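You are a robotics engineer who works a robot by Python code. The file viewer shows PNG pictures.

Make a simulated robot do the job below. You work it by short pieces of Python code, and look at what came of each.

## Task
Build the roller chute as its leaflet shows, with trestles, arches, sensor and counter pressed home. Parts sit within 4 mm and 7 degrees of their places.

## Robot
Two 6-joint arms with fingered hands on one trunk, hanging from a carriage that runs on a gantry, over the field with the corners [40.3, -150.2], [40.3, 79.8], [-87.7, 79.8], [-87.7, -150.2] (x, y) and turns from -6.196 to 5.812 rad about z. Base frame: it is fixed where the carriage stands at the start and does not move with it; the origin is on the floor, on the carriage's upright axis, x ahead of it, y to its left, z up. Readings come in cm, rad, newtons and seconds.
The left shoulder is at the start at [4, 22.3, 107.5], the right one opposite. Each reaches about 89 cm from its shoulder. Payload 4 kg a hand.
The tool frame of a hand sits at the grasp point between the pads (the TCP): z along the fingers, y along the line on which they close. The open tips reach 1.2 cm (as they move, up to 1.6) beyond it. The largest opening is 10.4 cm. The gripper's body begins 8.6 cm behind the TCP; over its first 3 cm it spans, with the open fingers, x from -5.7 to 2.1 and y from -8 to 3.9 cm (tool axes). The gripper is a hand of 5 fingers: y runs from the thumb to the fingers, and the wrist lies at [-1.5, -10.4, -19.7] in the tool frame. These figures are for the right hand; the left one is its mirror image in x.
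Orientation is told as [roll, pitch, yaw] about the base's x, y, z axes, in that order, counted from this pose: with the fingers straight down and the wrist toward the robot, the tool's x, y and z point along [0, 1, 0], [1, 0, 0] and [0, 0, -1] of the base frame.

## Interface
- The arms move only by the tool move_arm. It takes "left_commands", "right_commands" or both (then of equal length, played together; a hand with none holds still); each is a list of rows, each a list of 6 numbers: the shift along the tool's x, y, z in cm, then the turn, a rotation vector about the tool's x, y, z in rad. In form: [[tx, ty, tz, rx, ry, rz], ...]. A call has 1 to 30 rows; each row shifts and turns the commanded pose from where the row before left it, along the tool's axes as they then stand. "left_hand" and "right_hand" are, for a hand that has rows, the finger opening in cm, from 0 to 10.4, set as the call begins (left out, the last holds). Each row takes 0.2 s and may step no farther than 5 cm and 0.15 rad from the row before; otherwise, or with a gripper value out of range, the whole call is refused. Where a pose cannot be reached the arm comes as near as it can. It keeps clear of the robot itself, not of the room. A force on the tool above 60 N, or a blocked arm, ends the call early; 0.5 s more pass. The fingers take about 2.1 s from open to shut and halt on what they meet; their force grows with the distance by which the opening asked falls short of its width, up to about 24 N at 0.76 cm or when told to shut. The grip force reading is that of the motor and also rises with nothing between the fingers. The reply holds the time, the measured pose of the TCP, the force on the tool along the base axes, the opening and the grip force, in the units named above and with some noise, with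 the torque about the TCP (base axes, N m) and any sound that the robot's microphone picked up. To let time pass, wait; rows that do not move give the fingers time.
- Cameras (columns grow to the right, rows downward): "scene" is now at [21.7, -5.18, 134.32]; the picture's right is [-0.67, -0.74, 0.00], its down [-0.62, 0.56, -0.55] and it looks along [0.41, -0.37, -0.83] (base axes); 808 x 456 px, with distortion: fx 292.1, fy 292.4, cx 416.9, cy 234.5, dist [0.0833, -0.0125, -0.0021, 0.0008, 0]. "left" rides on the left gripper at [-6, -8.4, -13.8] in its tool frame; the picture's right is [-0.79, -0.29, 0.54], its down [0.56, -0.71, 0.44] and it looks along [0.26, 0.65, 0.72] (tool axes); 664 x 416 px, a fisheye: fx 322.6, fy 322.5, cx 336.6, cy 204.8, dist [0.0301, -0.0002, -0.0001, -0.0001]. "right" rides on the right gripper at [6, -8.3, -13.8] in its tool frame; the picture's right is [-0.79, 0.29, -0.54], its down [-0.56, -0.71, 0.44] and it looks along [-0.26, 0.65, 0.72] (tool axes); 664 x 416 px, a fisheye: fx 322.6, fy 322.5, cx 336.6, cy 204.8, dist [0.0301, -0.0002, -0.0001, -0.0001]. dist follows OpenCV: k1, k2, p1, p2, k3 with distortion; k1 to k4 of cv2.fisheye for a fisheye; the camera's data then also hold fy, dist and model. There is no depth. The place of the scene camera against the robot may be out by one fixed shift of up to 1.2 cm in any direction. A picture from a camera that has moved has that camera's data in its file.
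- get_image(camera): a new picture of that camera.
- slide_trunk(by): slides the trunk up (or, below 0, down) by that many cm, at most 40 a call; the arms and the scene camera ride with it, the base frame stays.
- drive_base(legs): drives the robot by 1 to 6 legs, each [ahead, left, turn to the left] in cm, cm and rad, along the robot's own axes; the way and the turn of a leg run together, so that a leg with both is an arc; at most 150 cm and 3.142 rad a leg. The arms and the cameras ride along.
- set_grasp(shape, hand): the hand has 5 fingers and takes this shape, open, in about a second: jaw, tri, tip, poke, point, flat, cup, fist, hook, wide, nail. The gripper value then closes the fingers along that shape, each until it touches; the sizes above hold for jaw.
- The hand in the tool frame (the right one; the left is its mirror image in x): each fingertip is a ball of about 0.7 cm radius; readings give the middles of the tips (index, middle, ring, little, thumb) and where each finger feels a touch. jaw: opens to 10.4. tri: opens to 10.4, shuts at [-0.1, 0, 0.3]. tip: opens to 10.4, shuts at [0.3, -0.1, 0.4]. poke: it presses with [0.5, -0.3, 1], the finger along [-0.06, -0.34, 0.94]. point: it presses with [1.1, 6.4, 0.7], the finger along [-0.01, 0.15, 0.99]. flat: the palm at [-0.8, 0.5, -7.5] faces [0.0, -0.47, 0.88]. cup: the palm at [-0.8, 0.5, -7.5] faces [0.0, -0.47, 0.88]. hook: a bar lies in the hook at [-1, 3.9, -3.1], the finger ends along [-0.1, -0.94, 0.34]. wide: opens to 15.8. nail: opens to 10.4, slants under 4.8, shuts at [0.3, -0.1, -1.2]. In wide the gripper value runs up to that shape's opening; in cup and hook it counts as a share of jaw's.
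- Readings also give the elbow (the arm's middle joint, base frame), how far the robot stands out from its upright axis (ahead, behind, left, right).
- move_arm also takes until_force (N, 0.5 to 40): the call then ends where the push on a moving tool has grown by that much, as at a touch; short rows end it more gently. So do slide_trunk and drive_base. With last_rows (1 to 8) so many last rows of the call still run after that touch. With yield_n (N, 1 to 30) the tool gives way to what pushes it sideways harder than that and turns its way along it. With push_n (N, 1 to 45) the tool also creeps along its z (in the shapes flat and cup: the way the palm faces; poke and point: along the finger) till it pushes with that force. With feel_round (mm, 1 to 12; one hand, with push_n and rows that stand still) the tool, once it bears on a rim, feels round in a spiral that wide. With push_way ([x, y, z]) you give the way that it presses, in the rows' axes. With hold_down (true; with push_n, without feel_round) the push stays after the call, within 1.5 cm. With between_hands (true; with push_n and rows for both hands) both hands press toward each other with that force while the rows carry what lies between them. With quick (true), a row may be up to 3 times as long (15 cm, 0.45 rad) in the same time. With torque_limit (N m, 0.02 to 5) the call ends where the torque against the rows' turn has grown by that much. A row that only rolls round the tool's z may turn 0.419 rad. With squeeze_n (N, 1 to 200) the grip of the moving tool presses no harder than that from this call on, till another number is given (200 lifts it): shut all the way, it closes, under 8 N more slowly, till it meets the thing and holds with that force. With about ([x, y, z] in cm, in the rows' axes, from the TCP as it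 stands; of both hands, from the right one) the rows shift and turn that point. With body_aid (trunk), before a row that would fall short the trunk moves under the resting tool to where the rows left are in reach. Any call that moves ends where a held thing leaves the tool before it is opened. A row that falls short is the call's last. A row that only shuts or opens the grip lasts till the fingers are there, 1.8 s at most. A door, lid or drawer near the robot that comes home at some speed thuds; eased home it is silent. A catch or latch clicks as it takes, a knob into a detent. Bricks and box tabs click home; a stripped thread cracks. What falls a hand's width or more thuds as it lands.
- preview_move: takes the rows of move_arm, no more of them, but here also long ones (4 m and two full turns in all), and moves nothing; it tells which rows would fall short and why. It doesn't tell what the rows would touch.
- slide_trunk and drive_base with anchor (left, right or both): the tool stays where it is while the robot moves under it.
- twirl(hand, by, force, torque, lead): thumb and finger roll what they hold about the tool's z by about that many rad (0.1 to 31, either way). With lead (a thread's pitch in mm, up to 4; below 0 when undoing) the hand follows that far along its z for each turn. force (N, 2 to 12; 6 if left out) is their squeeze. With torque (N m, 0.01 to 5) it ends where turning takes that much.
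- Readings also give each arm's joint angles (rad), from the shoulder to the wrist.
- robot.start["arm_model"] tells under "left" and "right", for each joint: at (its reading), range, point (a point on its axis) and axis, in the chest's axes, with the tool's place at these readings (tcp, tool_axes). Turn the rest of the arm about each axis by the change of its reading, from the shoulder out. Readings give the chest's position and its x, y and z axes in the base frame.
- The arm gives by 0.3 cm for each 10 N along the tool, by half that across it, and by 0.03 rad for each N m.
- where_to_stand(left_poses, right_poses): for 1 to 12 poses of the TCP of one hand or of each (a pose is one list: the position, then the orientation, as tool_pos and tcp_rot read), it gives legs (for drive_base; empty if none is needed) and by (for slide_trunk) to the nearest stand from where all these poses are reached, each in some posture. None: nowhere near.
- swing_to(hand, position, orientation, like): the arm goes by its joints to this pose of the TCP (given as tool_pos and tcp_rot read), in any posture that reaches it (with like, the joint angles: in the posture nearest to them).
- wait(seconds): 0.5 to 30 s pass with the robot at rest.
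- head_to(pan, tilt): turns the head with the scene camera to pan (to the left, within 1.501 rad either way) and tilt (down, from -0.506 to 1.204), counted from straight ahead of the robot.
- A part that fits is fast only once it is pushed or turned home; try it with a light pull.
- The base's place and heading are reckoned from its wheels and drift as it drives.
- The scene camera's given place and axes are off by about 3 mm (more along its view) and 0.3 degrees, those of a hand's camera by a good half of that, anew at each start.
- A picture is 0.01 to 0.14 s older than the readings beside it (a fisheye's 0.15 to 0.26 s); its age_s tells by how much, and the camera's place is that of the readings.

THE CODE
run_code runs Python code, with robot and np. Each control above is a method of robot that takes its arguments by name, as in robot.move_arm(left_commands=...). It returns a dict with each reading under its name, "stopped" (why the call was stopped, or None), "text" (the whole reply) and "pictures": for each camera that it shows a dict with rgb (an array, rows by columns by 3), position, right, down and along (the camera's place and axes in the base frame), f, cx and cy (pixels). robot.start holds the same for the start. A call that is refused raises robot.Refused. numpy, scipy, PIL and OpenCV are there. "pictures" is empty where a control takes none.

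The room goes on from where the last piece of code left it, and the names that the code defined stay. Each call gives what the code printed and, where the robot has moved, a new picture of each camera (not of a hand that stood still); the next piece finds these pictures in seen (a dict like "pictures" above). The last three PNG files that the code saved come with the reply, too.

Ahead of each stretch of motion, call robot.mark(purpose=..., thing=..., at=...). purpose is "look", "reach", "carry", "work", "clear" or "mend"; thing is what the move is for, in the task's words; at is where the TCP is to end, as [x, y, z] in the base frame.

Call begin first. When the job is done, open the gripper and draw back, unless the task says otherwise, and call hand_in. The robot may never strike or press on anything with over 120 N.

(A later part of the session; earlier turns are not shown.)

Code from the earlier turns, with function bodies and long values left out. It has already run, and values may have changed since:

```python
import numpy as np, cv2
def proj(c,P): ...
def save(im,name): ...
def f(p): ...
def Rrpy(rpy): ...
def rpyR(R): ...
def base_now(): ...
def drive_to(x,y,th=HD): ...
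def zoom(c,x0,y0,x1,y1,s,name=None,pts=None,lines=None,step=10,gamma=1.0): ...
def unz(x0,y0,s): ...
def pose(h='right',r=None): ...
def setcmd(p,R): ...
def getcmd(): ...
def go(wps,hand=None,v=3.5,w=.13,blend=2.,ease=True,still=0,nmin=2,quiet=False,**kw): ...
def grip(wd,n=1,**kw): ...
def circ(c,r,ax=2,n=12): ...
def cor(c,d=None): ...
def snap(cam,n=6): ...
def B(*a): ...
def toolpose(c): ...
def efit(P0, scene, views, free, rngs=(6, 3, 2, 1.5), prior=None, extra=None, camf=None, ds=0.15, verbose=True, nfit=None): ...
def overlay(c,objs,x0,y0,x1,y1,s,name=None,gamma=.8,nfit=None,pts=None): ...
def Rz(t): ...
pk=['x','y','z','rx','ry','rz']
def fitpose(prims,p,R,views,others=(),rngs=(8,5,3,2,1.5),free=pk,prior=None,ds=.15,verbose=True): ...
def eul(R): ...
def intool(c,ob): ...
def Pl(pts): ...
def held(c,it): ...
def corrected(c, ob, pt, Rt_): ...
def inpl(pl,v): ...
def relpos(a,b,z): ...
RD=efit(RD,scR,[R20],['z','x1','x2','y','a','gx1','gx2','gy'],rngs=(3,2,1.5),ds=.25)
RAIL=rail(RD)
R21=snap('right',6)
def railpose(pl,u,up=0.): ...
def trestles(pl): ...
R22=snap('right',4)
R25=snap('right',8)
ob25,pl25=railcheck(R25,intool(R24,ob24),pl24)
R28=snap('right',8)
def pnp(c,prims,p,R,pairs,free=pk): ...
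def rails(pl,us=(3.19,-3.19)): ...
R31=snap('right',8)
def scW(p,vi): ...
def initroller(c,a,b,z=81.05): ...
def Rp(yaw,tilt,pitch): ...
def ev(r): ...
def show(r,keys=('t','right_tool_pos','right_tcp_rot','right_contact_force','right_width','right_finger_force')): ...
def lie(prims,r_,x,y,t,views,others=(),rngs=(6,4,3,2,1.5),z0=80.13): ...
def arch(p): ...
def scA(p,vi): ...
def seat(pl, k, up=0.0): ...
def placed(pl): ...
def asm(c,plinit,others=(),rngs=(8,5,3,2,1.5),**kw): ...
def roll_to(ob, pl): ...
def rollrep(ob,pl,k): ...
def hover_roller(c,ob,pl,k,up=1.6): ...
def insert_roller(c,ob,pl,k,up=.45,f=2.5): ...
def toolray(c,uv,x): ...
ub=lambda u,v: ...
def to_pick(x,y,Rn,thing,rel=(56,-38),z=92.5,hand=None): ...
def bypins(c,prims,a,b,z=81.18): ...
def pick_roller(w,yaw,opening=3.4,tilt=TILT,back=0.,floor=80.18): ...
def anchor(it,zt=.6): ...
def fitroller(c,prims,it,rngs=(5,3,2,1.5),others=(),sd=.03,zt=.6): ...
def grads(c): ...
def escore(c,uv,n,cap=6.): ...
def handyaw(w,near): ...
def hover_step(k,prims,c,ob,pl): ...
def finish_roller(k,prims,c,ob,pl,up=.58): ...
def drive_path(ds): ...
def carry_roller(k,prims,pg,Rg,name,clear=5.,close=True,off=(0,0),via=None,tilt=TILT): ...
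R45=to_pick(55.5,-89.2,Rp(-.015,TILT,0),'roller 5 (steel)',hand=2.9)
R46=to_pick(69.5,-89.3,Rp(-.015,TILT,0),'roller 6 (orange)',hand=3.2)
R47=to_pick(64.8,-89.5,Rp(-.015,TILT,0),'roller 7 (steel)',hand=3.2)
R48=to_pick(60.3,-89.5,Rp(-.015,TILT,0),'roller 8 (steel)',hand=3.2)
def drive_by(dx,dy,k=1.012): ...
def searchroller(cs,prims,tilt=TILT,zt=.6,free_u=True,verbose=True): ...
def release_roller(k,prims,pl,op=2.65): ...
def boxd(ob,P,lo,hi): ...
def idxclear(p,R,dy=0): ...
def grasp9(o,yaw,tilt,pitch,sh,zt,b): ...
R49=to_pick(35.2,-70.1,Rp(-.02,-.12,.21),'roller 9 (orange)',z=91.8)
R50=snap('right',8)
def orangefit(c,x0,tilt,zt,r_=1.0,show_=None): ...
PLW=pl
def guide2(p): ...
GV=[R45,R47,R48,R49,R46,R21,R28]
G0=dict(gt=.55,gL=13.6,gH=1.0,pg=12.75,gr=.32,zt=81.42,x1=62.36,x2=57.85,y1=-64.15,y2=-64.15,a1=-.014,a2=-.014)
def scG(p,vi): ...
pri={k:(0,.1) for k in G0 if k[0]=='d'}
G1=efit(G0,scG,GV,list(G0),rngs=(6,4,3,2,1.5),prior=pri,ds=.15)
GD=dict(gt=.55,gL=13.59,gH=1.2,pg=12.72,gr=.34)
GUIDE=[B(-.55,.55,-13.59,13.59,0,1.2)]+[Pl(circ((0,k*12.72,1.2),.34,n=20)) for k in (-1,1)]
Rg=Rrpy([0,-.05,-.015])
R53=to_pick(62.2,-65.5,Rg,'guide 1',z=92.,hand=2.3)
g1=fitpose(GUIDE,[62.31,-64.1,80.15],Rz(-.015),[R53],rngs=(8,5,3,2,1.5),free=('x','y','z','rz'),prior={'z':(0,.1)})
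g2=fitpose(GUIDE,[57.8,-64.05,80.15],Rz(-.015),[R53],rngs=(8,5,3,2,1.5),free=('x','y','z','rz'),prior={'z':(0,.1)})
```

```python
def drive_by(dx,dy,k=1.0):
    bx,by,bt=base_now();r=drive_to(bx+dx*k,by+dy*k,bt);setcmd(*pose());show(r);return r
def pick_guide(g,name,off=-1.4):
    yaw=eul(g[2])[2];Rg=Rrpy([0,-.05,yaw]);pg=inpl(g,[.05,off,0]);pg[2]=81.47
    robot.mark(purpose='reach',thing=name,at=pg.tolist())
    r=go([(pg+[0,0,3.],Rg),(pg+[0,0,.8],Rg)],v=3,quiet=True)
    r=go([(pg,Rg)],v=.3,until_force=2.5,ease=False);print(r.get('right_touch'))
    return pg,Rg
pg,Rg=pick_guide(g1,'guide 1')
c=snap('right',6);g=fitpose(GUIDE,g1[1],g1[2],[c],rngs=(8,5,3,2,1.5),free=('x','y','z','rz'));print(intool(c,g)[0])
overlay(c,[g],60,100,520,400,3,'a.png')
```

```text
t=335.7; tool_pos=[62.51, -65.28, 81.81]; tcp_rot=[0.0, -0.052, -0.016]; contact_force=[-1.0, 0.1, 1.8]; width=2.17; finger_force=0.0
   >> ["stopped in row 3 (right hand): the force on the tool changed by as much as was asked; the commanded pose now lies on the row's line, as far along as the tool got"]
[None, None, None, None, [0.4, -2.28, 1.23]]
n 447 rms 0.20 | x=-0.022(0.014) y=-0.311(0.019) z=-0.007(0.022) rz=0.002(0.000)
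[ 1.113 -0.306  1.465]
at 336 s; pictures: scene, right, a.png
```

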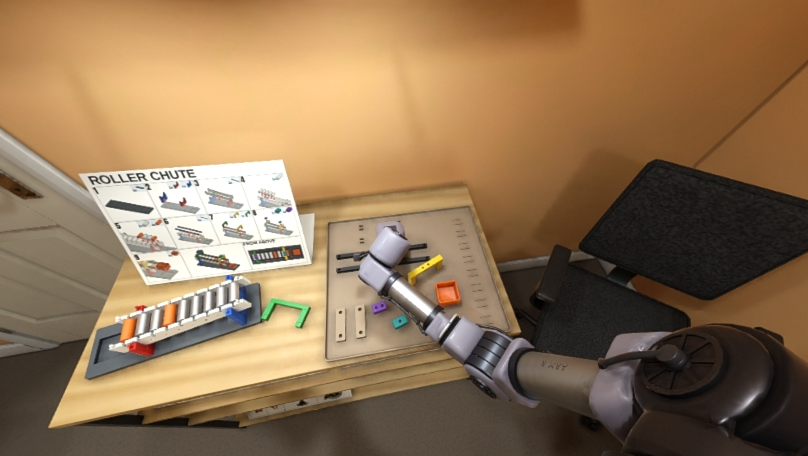

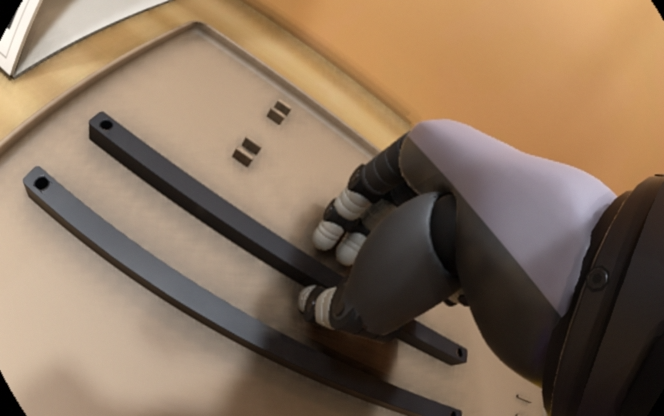

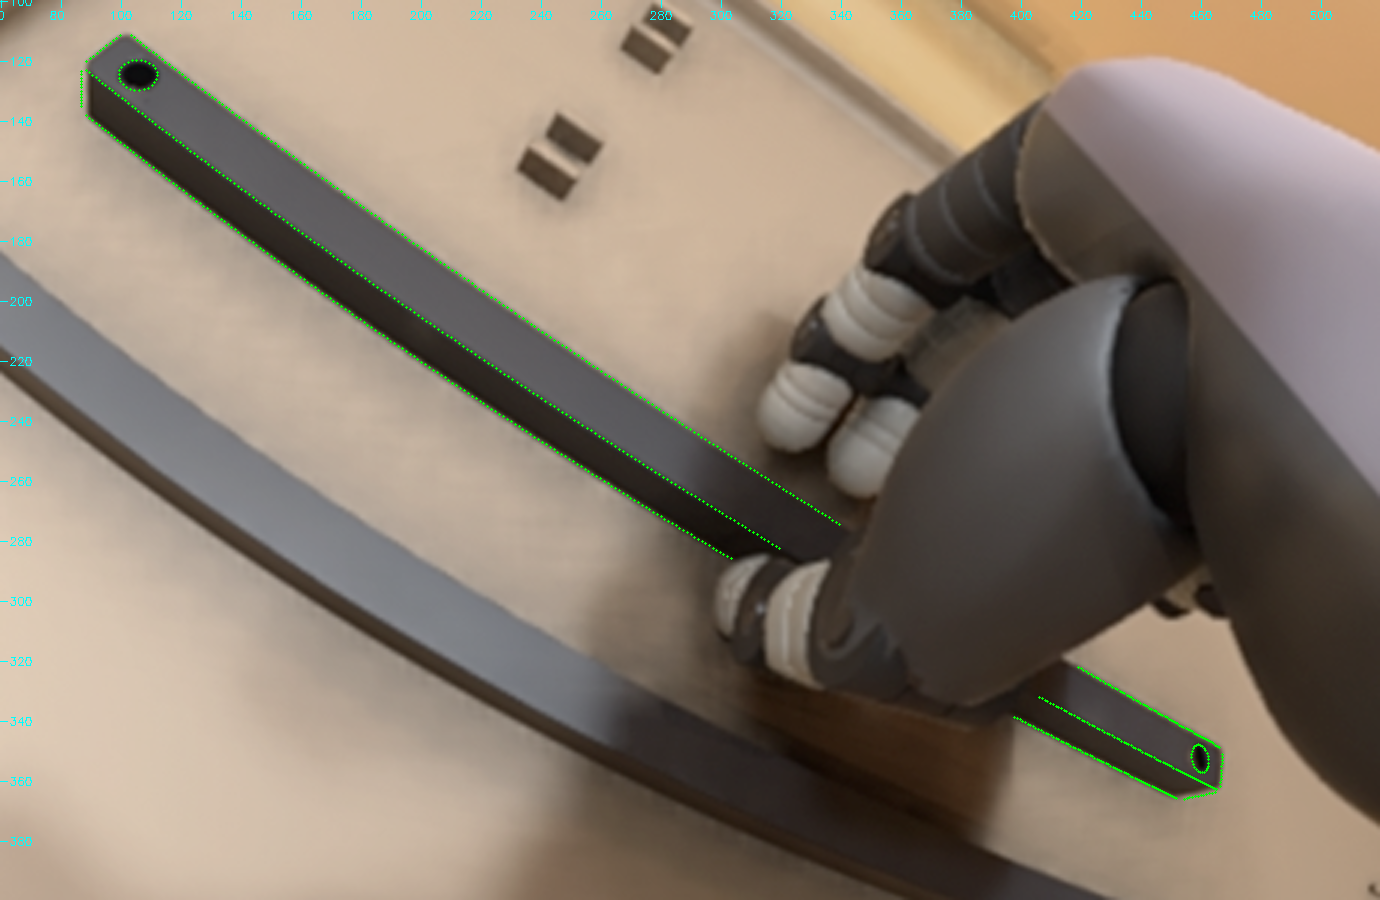

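```python
p,R=getcmd();Rg=Rrpy([0,.02,eul(g[2])[2]]);pg=p+[-.2,0,-.24]
r=go([(p+[-.15,0,0],Rg),(pg,Rg)],v=.15,w=.07,until_force=3,ease=False,blend=0);print(r.get('right_touch'))
r=grip(0,squeeze_n=12)
c=snap('right',6);g=fitpose(GUIDE,g[1],g[2],[c],rngs=(8,5,3,2,1.5));it=intool(c,g);print(it[0],eul(g[2]),g[1])
overlay(c,[g],60,100,520,400,3,'a.png')
```

```text
t=336.8; tool_pos=[62.43, -65.44, 81.55]; tcp_rot=[-0.001, 0.025, -0.017]; contact_force=[-0.2, -0.1, 2.3]; width=2.36; finger_force=0.0
[[1.12, 1.83, 1.15], [-0.83, 1.62, 1.24], None, None, None]
t=338.3; tool_pos=[62.46, -65.45, 81.57]; tcp_rot=[-0.003, 0.025, -0.017]; contact_force=[0.5, 0.0, 3.0]; width=0.61; finger_force=11.7
[[0.64, 0.92, 0.45], [-0.97, 0.9, 0.38], [-2.68, -0.7, -5.93], [-4.18, -0.91, -6.53], [-0.03, -1.15, 0.25]] [('right_touch', [[0.68, 0.59, 0.63], [-0.95, 0.54, 0.39], None, None, [0.0, -0.56, 0.29]])]
n 439 rms 0.19 | x=0.127(0.018) y=0.085(0.057) z=0.128(0.033) rx=0.007(0.006) ry=0.048(0.007) rz=0.010(0.003)
[1.086 0.078 1.376] [ 0.006  0.048 -0.004] [ 62.534 -64.182  80.352]
at 338 s; pictures: scene, right, a.png
```

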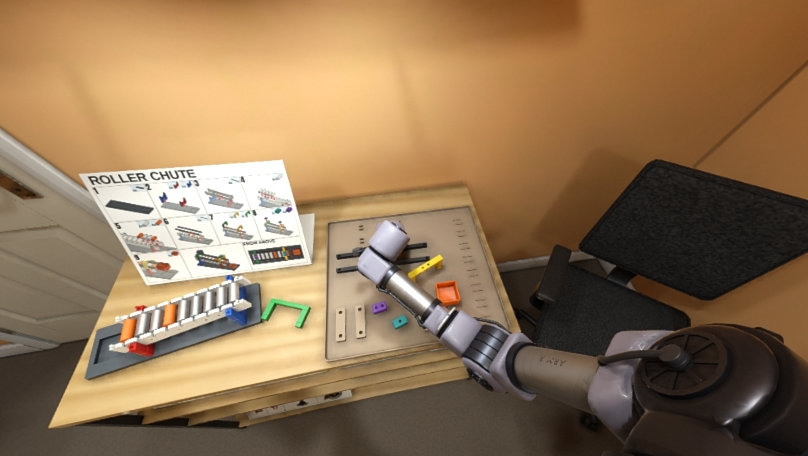

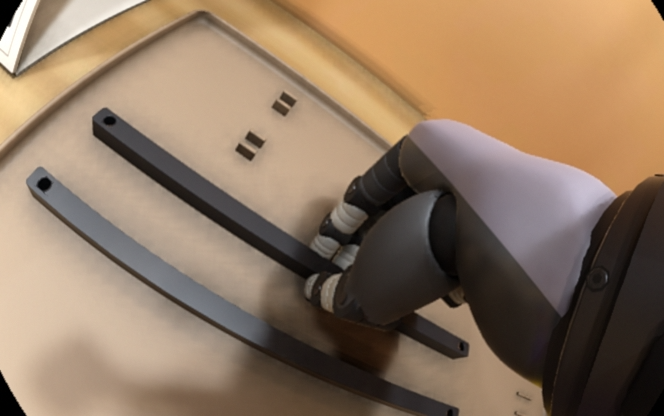

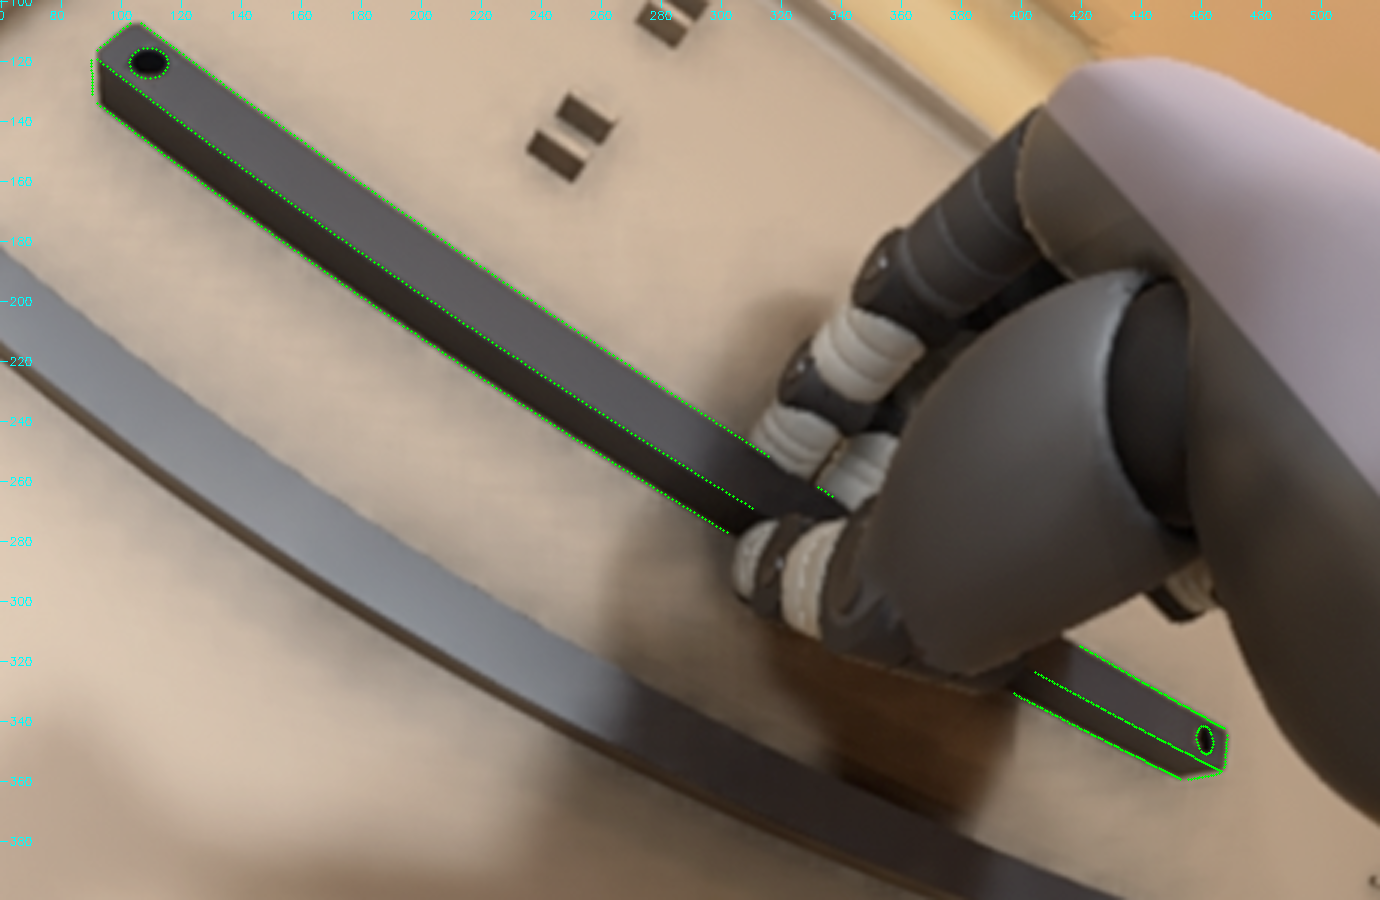

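```python
def gseat(pl,u_,up=0.):
    p_,R_=railpose(pl,u_,-.03);return p_+R_@[0,0,RD['H']+up],R_
def guiderep(ob,pl,u_):
    s,Rr=gseat(pl,u_);o=[Rr.T@(inpl(ob,[0,k*12.72,0])-s)-[0,k*12.72,0] for k in (1,-1)]
    print('  red hole',o[0],' blue hole',o[1],' roll %.3f'%eul(Rr.T@ob[2])[1]);return o
def carry_guide(pg,Rg,it,u_,name):
    s,Rr=gseat(PLW,u_);Rc=Rr@it[1].T;tgt=s-Rc@it[0]
    robot.mark(purpose='carry',thing=name,at=tgt.tolist())
    r=go([(pg+[0,0,1.2],Rg)],v=.6,ease=False,quiet=True);t=r.get('right_touch');print(t);assert t and t[4] and (t[0] or t[1])
    ph=relpos(56,-38,93.5)
    r=go([(pg+[0,0,6.5],Rg),(ph,Rc)],v=2.2,w=.08);t=r.get('right_touch');print(t);assert t and t[4] and (t[0] or t[1])
    c=snap('right',4);ob=fitpose(GUIDE,*held(c,it),[c],rngs=(14,10,7,5,3,2,1.5));it=intool(c,ob);print(it[0],eul(ob[2]))
    r=drive_by(*(tgt[:2]-ph[:2]));print(r.get('right_touch'))
    c=snap('right',8);return c,it
PLW=(PLW[0],np.array([51.9,-26.8,81.15]),Rz(.1765))
c,it=carry_guide(getcmd()[0],Rg,it,3.19,'guide 1')
ob=fitpose(GUIDE,*held(c,it),[c],rngs=(8,5,3,2,1.5));it=intool(c,ob);print(it[0],eul(ob[2]))
pl=asm(c,PLW,[ob],rngs=(10,7,5,3,2,1.5));print(pl[1],eul(pl[2])[2]);guiderep(ob,pl,3.19)
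overlay(c,[ob,pl]+trestles(pl)+rails(pl)+placed(pl),20,60,520,416,3,'a.png')
```

```text
[[0.59, 0.5, 0.38], [-0.99, 0.36, 0.4], None, None, [0.0, -0.75, 0.24]]
t=341.0; tool_pos=[62.96, -67.25, 93.56]; tcp_rot=[-0.112, -0.022, 0.163]; contact_force=[-0.4, 0.2, -0.5]; width=0.51; finger_force=12.1
[[0.56, 0.48, 0.48], [-0.99, 0.38, 0.38], None, None, [0.03, -0.71, 0.29]]
n 323 rms 0.28 | x=-0.627(0.028) y=-2.196(0.046) z=1.991(0.060) rx=0.331(0.007) ry=-0.465(0.005) rz=0.073(0.002)
[-1.192 -0.856 -0.39 ] [ 0.141 -0.514  0.185]
t=344.1; tool_pos=[53.14, -18.03, 93.43]; tcp_rot=[-0.113, -0.021, 0.154]; contact_force=[0.1, 0.4, -1.2]; width=0.49; finger_force=12.1
[[0.64, 0.54, 0.32], [-1.06, 0.43, 0.48], None, None, [-0.06, -0.74, 0.24]]
n 333 rms 0.31 | x=0.126(0.028) y=0.045(0.046) z=-0.215(0.060) rx=-0.000(0.006) ry=0.004(0.005) rz=0.008(0.003)
[-1.143 -0.729 -0.176] [ 0.141 -0.512  0.184]
n 1339 rms 0.37 | x=0.334(0.004) y=-0.097(0.006) z=0.182(0.013) rz=-0.001(0.000)
[ 52.228 -26.898  81.332] 0.17590705024663586
  red hole [-2.288 -3.251  8.216]  blue hole [-0.327 -2.533  2.544]  roll -0.510
at 344 s; pictures: scene, right, left, a.png
```

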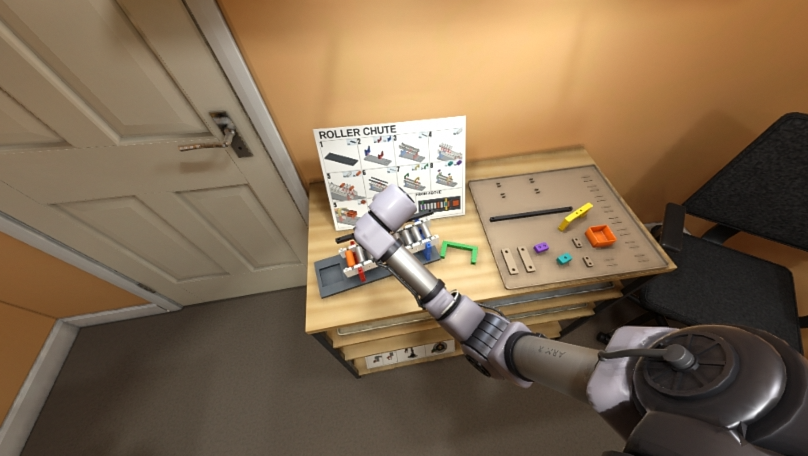

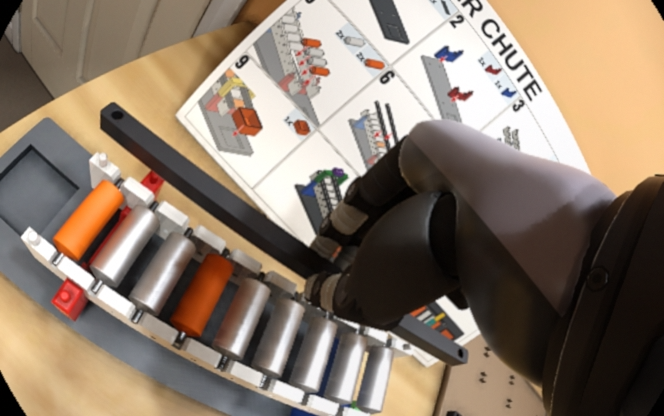

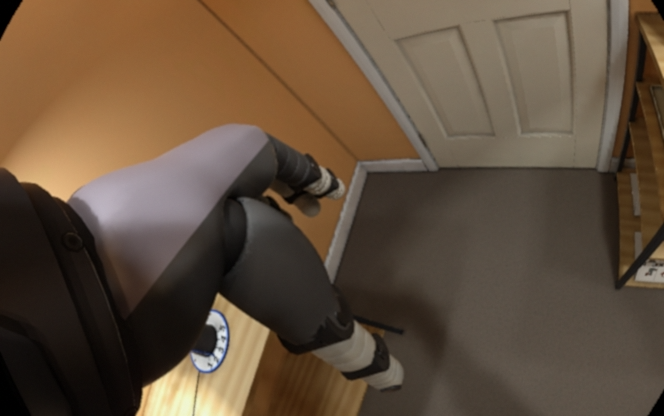

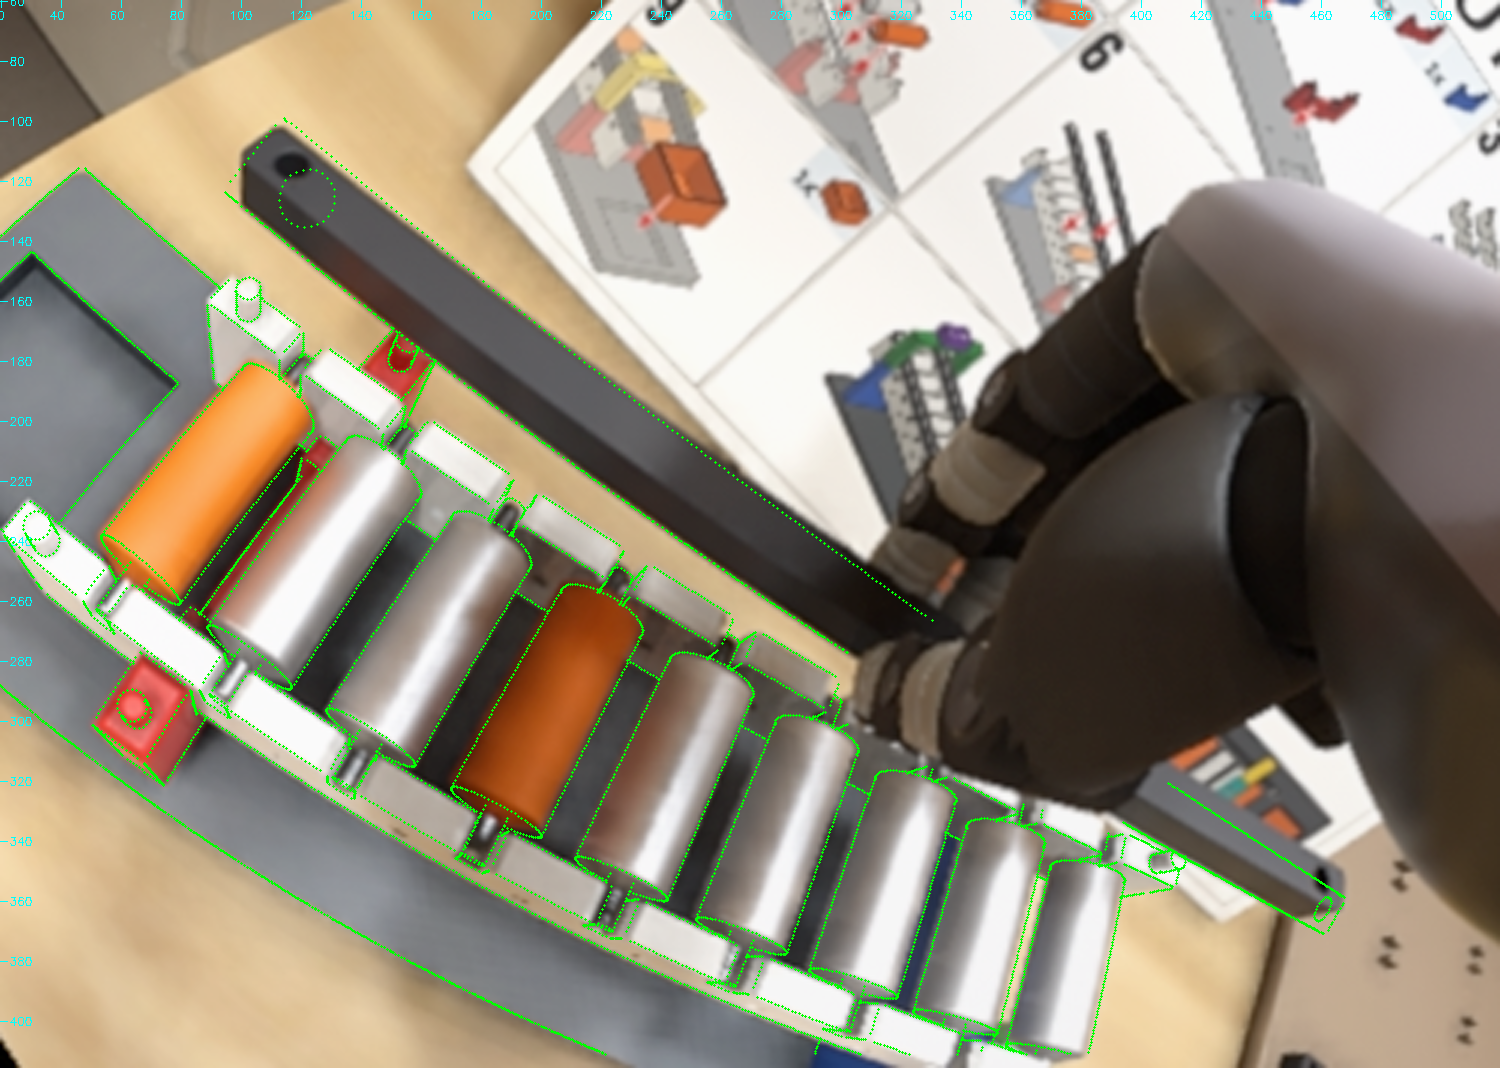

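```python
R54=c
zoom(c,85,90,165,160,12,'a.png',gamma=.5);zoom(c,410,320,490,385,12,'b.png',gamma=.5)
```

```text
at 344 s; pictures: a.png, b.png
```

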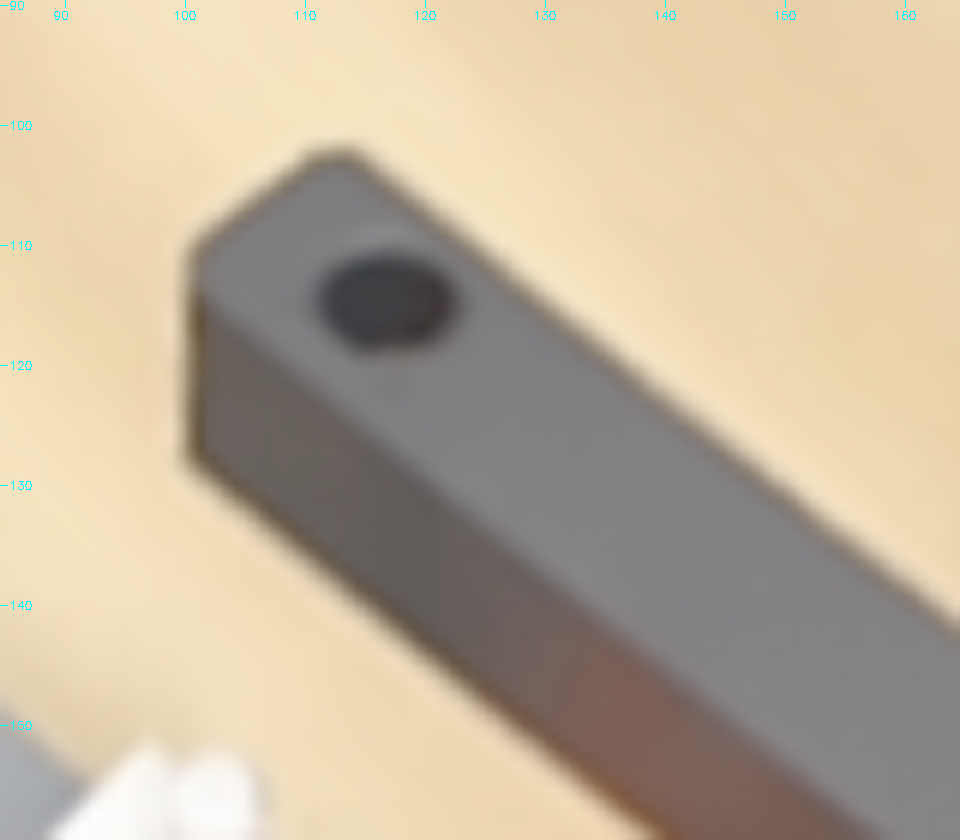

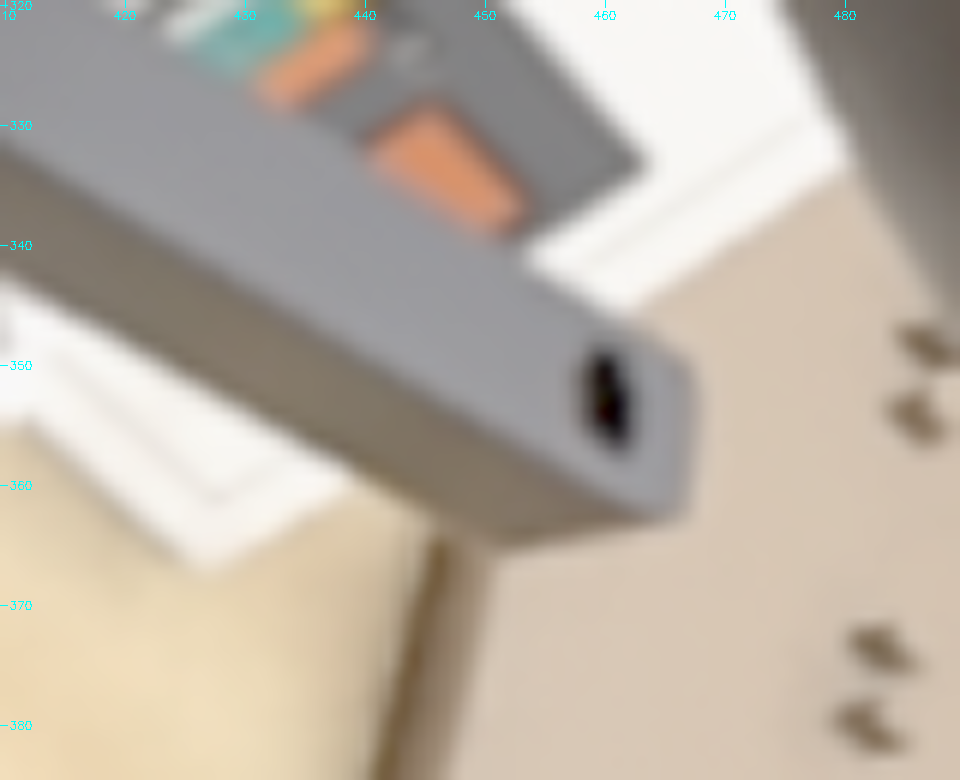

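```python
def guide3(p,ch=.16): return [B(-p['gt'],p['gt'],-p['gL']+ch,p['gL']-ch,0,p['gH']),B(-p['gt']+ch,p['gt']-ch,-p['gL'],p['gL'],0,p['gH'])]+[Pl(circ((0,k*p['pg'],p['gH']),p['gr'],n=20)) for k in (-1,1)]
GUIDE=guide3(GD)
ua=unz(85,90,12);ub=unz(410,320,12)
s,Rr=gseat(pl,3.19);p_,R_=toolpose(c)
ob=pnp(c,GUIDE,p_+R_@[1.09,.08,1.38],Rr,[((0,12.72,1.2),ua(388,301)),((0,-12.72,1.2),ub(606,400)),((-.55,13.44,0),ua(188,462)),((-.55,13.44,1.2),ua(196,290)),((.55,13.44,1.2),ua(352,148)),((-.55,-13.44,0),ub(500,553)),((-.55,-13.44,1.2),ub(660,520)),((.55,-13.44,1.2),ub(685,358))])
print(intool(c,ob)[0],eul(ob[2]));guiderep(ob,pl,3.19)
ob=fitpose(GUIDE,ob[1],ob[2],[c],rngs=(3,2,1.5),ds=.08);print(intool(c,ob)[0],eul(ob[2]));guiderep(ob,pl,3.19)
overlay(c,[ob],85,90,165,160,10,'a.png',gamma=.5);overlay(c,[ob],400,310,490,385,10,'b.png',gamma=.5)
```

```text
pnp max err 1.0
[1.117 0.162 1.444] [-0.111 -0.028  0.125]
  red hole [ 0.347 -0.69   3.65 ]  blue hole [-1.011 -0.653  3.856]  roll -0.023
n 834 rms 0.20 | x=-0.062(0.011) y=0.010(0.043) z=0.037(0.026) rx=-0.006(0.004) ry=0.037(0.005) rz=-0.005(0.003)
[1.132 0.104 1.404] [-0.112  0.01   0.12 ]
  red hole [ 0.3   -0.674  3.668]  blue hole [-1.082 -0.635  3.916]  roll 0.015
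at 344 s; pictures: a.png, b.png
```

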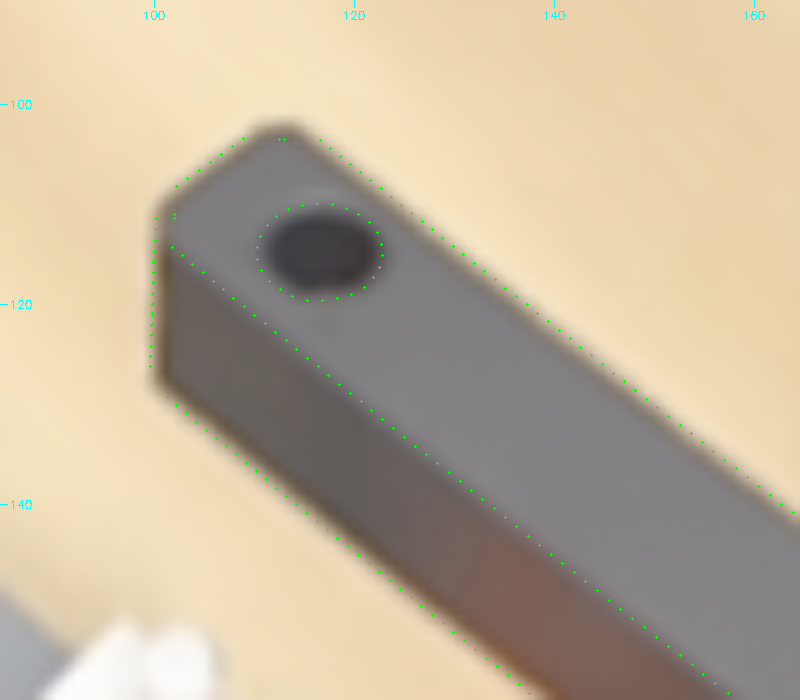

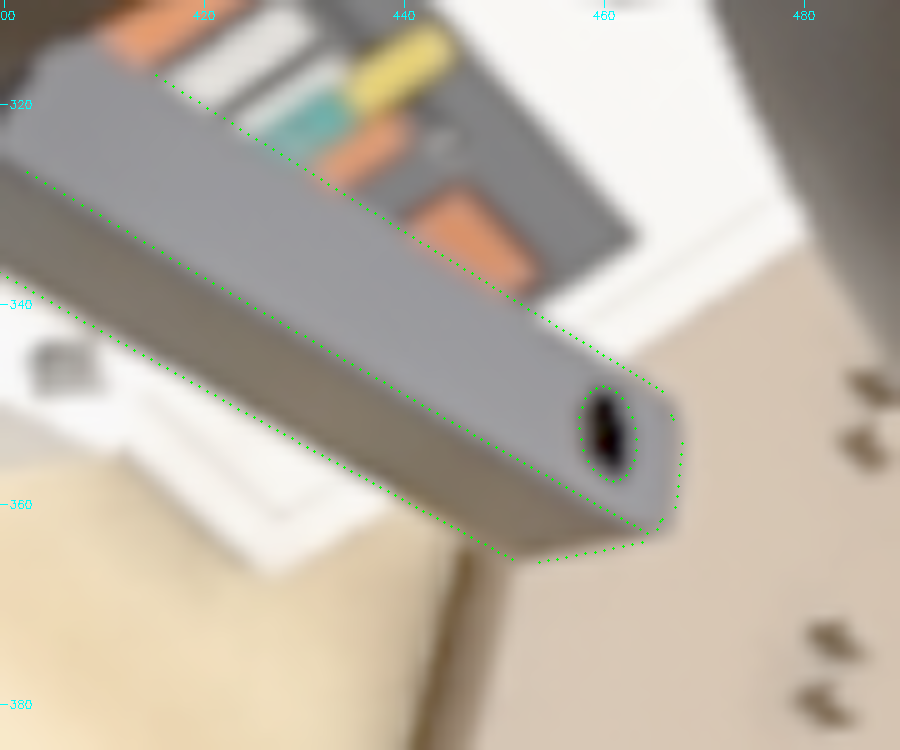

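```python
def gpose(pl,u_,red,blue):
    s,Rr=gseat(pl,u_);A=np.array(red,float)+[0,12.72,0];Bq=np.array([blue[0],-12.72+red[1],blue[1]])
    ey=(A-Bq)/np.linalg.norm(A-Bq);ex=np.cross(ey,[0,0,1.]);ex/=np.linalg.norm(ex);R=np.c_[ex,ey,np.cross(ex,ey)]
    return s+Rr@(A-12.72*ey),Rr@R
def gmeasure(it,pl,u_,extra=lambda pl:[],n=8,name='a.png'):
    c=snap('right',n)
    ob=fitpose(GUIDE,*held(c,it),[c],rngs=(4,3,2,1.5),ds=.08);it=intool(c,ob)
    pl=asm(c,pl,[ob]+extra(pl),rngs=(6,4,3,2,1.5));print(it[0],pl[1],eul(pl[2])[2]);o=guiderep(ob,pl,u_)
    s,Rr=gseat(pl,u_);ims=[]
    for k in (1,-1):
        uv=proj(cor(c),s+Rr@[0,12.72*k,1.])[0].astype(int);x0=int(np.clip(uv[0]-35,0,594));y0=int(np.clip(uv[1]-35,0,346))
        pts=np.array([inpl(ob,[0,12.72*k,0]),s+Rr@[0,12.72*k,.82]])
        ims.append(overlay(c,[ob]+rails(pl)+trestles(pl)+placed(pl),x0,y0,x0+70,y0+70,10,None,gamma=.7,nfit=3,pts=pts))
    save(np.hstack(ims),name);return c,ob,pl,it,o
p,R=corrected(c,ob,*gpose(pl,3.19,(-.3,-.28,1.37),(-.3,1.85)))
r=go([(p,R)],v=1.,w=.04,still=1)
c,ob,pl,it,o=gmeasure(intool(c,ob),pl,3.19)
```

```text
t=345.2; tool_pos=[53.03, -17.74, 91.29]; tcp_rot=[-0.12, -0.034, 0.212]; contact_force=[0.3, -0.4, 0.4]; width=0.49; finger_force=12.1
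n 828 rms 0.22 | x=0.008(0.010) y=0.008(0.043) z=-0.014(0.026) rx=-0.000(0.004) ry=-0.000(0.005) rz=-0.000(0.003)
n 1077 rms 0.37 | x=-0.111(0.004) y=-0.027(0.006) z=-0.252(0.014) rz=0.005(0.000)
[1.14  0.112 1.417] [ 52.17  -26.916  81.08 ] 0.18122932007356632
  red hole [-0.185 -0.387  1.46 ]  blue hole [-0.318 -0.382  1.911]  roll -0.002
at 345 s; pictures: scene, right, a.png
```

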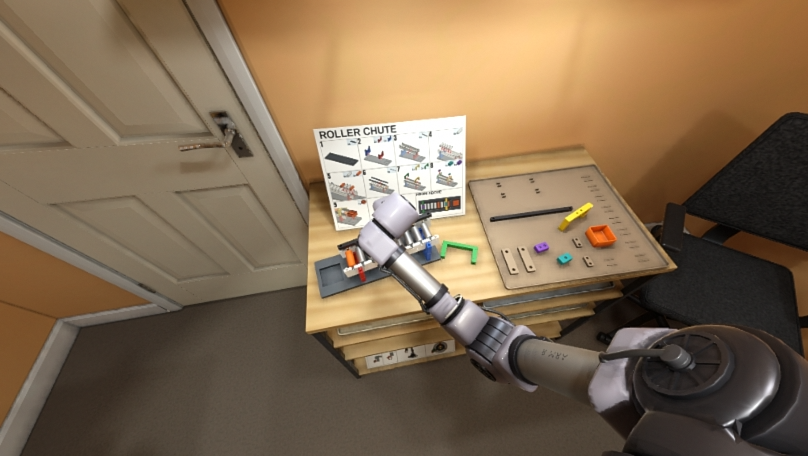

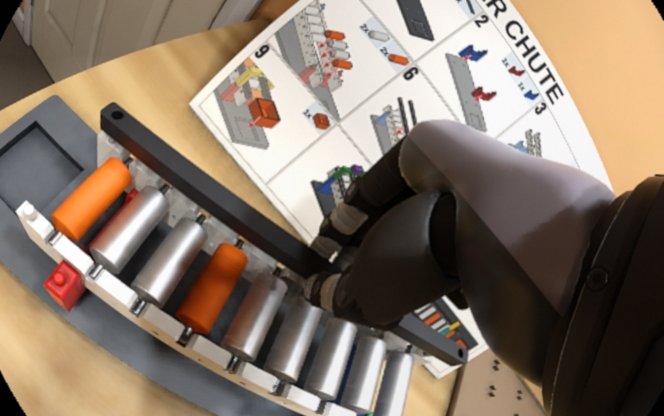

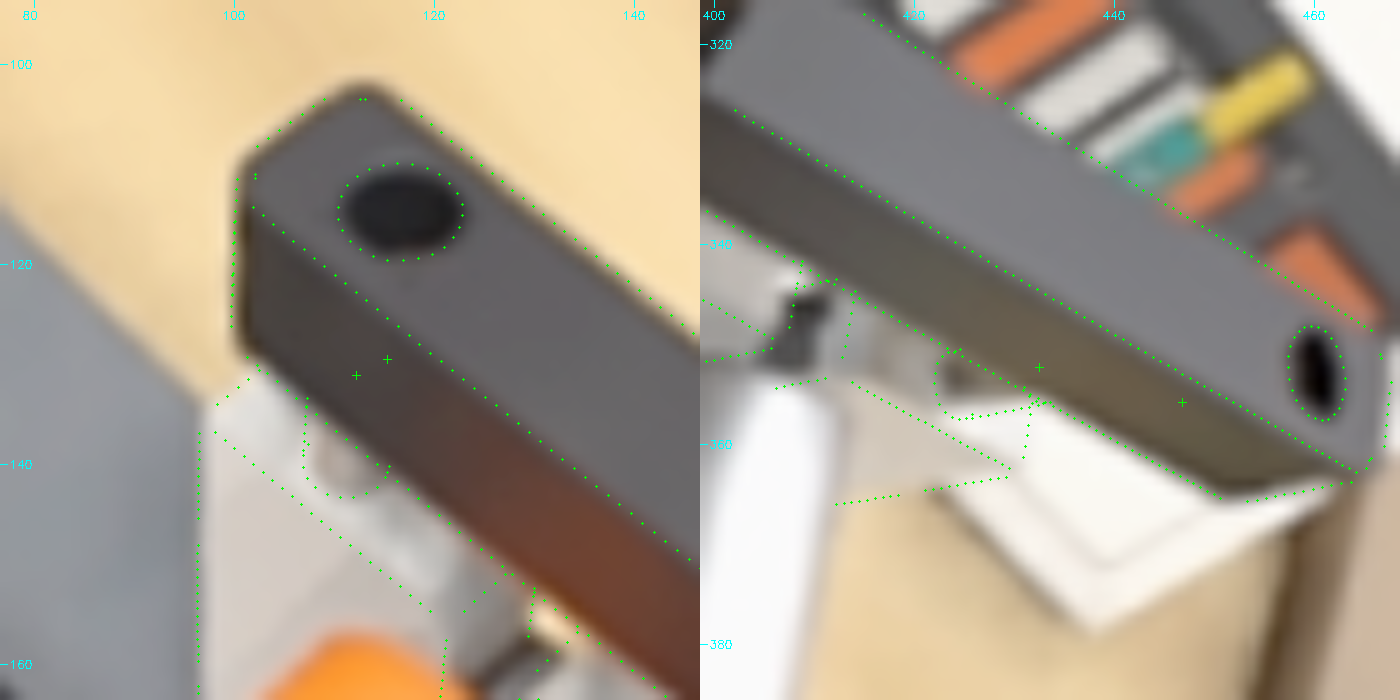

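```python
R55=c;ob55,pl55,it55=ob,pl,it
ob54=(GUIDE,)+held(R54,it);pl54=asm(R54,PLW,[ob54],rngs=(10,7,5,3,2,1.5))
def railfit(c,pl,k,others,free=('x','y','z','rz')):
    rs=rails(pl);o=fitpose(RAIL,rs[k][1],rs[k][2],[c],others+placed(pl)+[rs[1-k]]+trestles(pl),rngs=(3,2,1.5),free=free,ds=.06)
    for s_ in (1,-1): print('   peg',s_,rs[k][2].T@(inpl(o,[0,12.74*s_,RD['H']+.82])-inpl(rs[k],[0,12.74*s_,RD['H']+.82])))
    return o
ra=railfit(R54,pl54,0,[ob54],free=('x','y','rz'));ra=railfit(R54,pl54,0,[ob54]);ra2=railfit(R54,pl54,1,[ob54],free=('x','y','rz'))
ims=[]
for k in (1,-1):
    P=inpl(rails(pl54)[0],[0,12.74*k,RD['H']+.82]);uv=proj(cor(R54),P)[0].astype(int);x0=uv[0]-20;y0=uv[1]-20
    ims.append(np.vstack([overlay(R54,rails(pl54)+[ob54]+placed(pl54),x0,y0,x0+40,y0+40,14,None,gamma=1.6,nfit=1,pts=P[None]),zoom(R54,x0,y0,x0+40,y0+40,14,gamma=2.2)]))
save(np.hstack(ims),'a.png')
```

```text
n 1340 rms 0.37 | x=0.334(0.004) y=-0.097(0.006) z=0.182(0.013) rz=-0.001(0.000)
n 1261 rms 0.41 | x=0.013(0.004) y=0.029(0.006) rz=0.001(0.000)
   peg 1 [0.009 0.026 0.003]
   peg -1 [0.026 0.026 0.003]
n 1254 rms 0.40 | x=0.050(0.007) y=0.035(0.006) z=-0.091(0.016) rz=0.000(0.000)
   peg 1 [ 0.052  0.035 -0.087]
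   peg -1 [ 0.058  0.035 -0.087]
n 1458 rms 0.35 | x=-0.016(0.003) y=0.039(0.007) rz=0.000(0.000)
   peg 1 [-0.009  0.041  0.004]
   peg -1 [-0.009  0.041  0.004]
at 345 s; pictures: a.png
```

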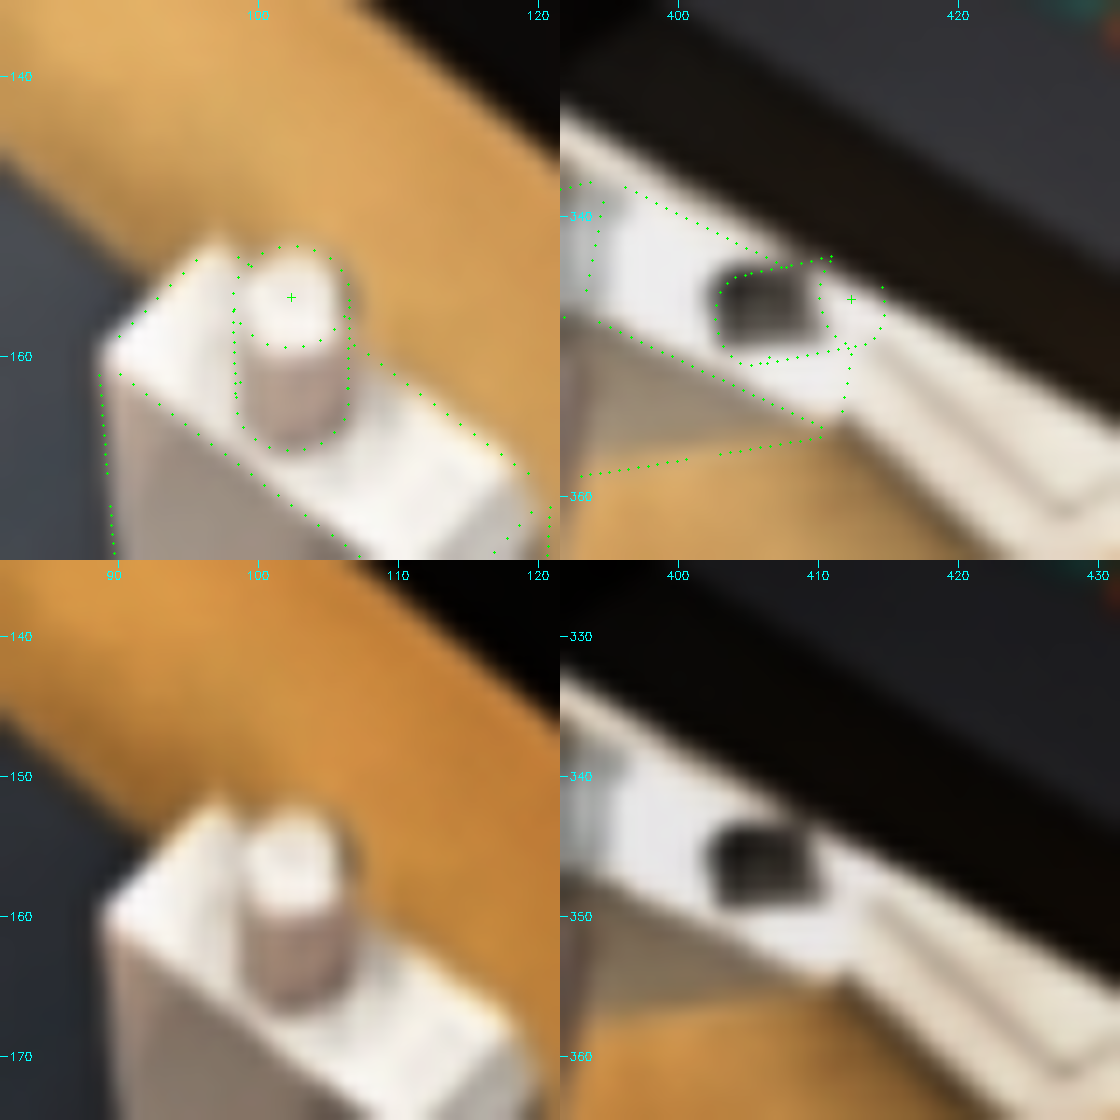

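```python
pl6=asm(c,pl,[ob],rngs=(3,2,1.5),free=pk);guiderep(ob,pl6,3.19)
def gmove(c,ob,pl,u_,targets,v=.25,f=2.5):
    w=[corrected(c,ob,*gpose(pl,u_,*t)) for t in targets]
    r=go(w,v=v,w=.015,until_force=f,ease=False,blend=0);print('torque',r.get('right_torque'),[l for l in r['text'].split('\n') if 'heard' in l]);return r
r=gmove(c,ob,pl,3.19,[((-.1,-.09,1.02),(-.1,1.55)),((.02,.03,.78),(-.02,1.35)),((.02,.02,.42),(.0,1.1))])
c,ob,pl,it,o=gmeasure(it,pl,3.19)
```

```text
n 1097 rms 0.37 | x=0.001(0.005) y=-0.001(0.006) z=-0.007(0.017) rx=0.001(0.001) ry=0.000(0.001) rz=0.000(0.000)
  red hole [-0.185 -0.384  1.462]  blue hole [-0.321 -0.379  1.926]  roll -0.002
t=346.7; tool_pos=[53.6, -17.4, 90.26]; tcp_rot=[-0.13, -0.032, 0.214]; contact_force=[1.0, 0.2, -0.1]; width=0.49; finger_force=11.2
torque [-0.02, 0.0, 0.01] []
n 816 rms 0.26 | x=-0.014(0.011) y=-0.060(0.048) z=0.035(0.028) rx=0.003(0.005) ry=0.006(0.005) rz=0.002(0.003)
n 998 rms 0.36 | x=-0.100(0.004) y=0.015(0.006) z=0.025(0.012) rz=-0.005(0.000)
[1.08  0.087 1.389] [ 52.019 -26.909  81.105] 0.176119406818745
  red hole [-0.03  -0.053  0.467]  blue hole [ 0.076 -0.047  1.038]  roll 0.007
at 347 s; pictures: scene, right, a.png
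```

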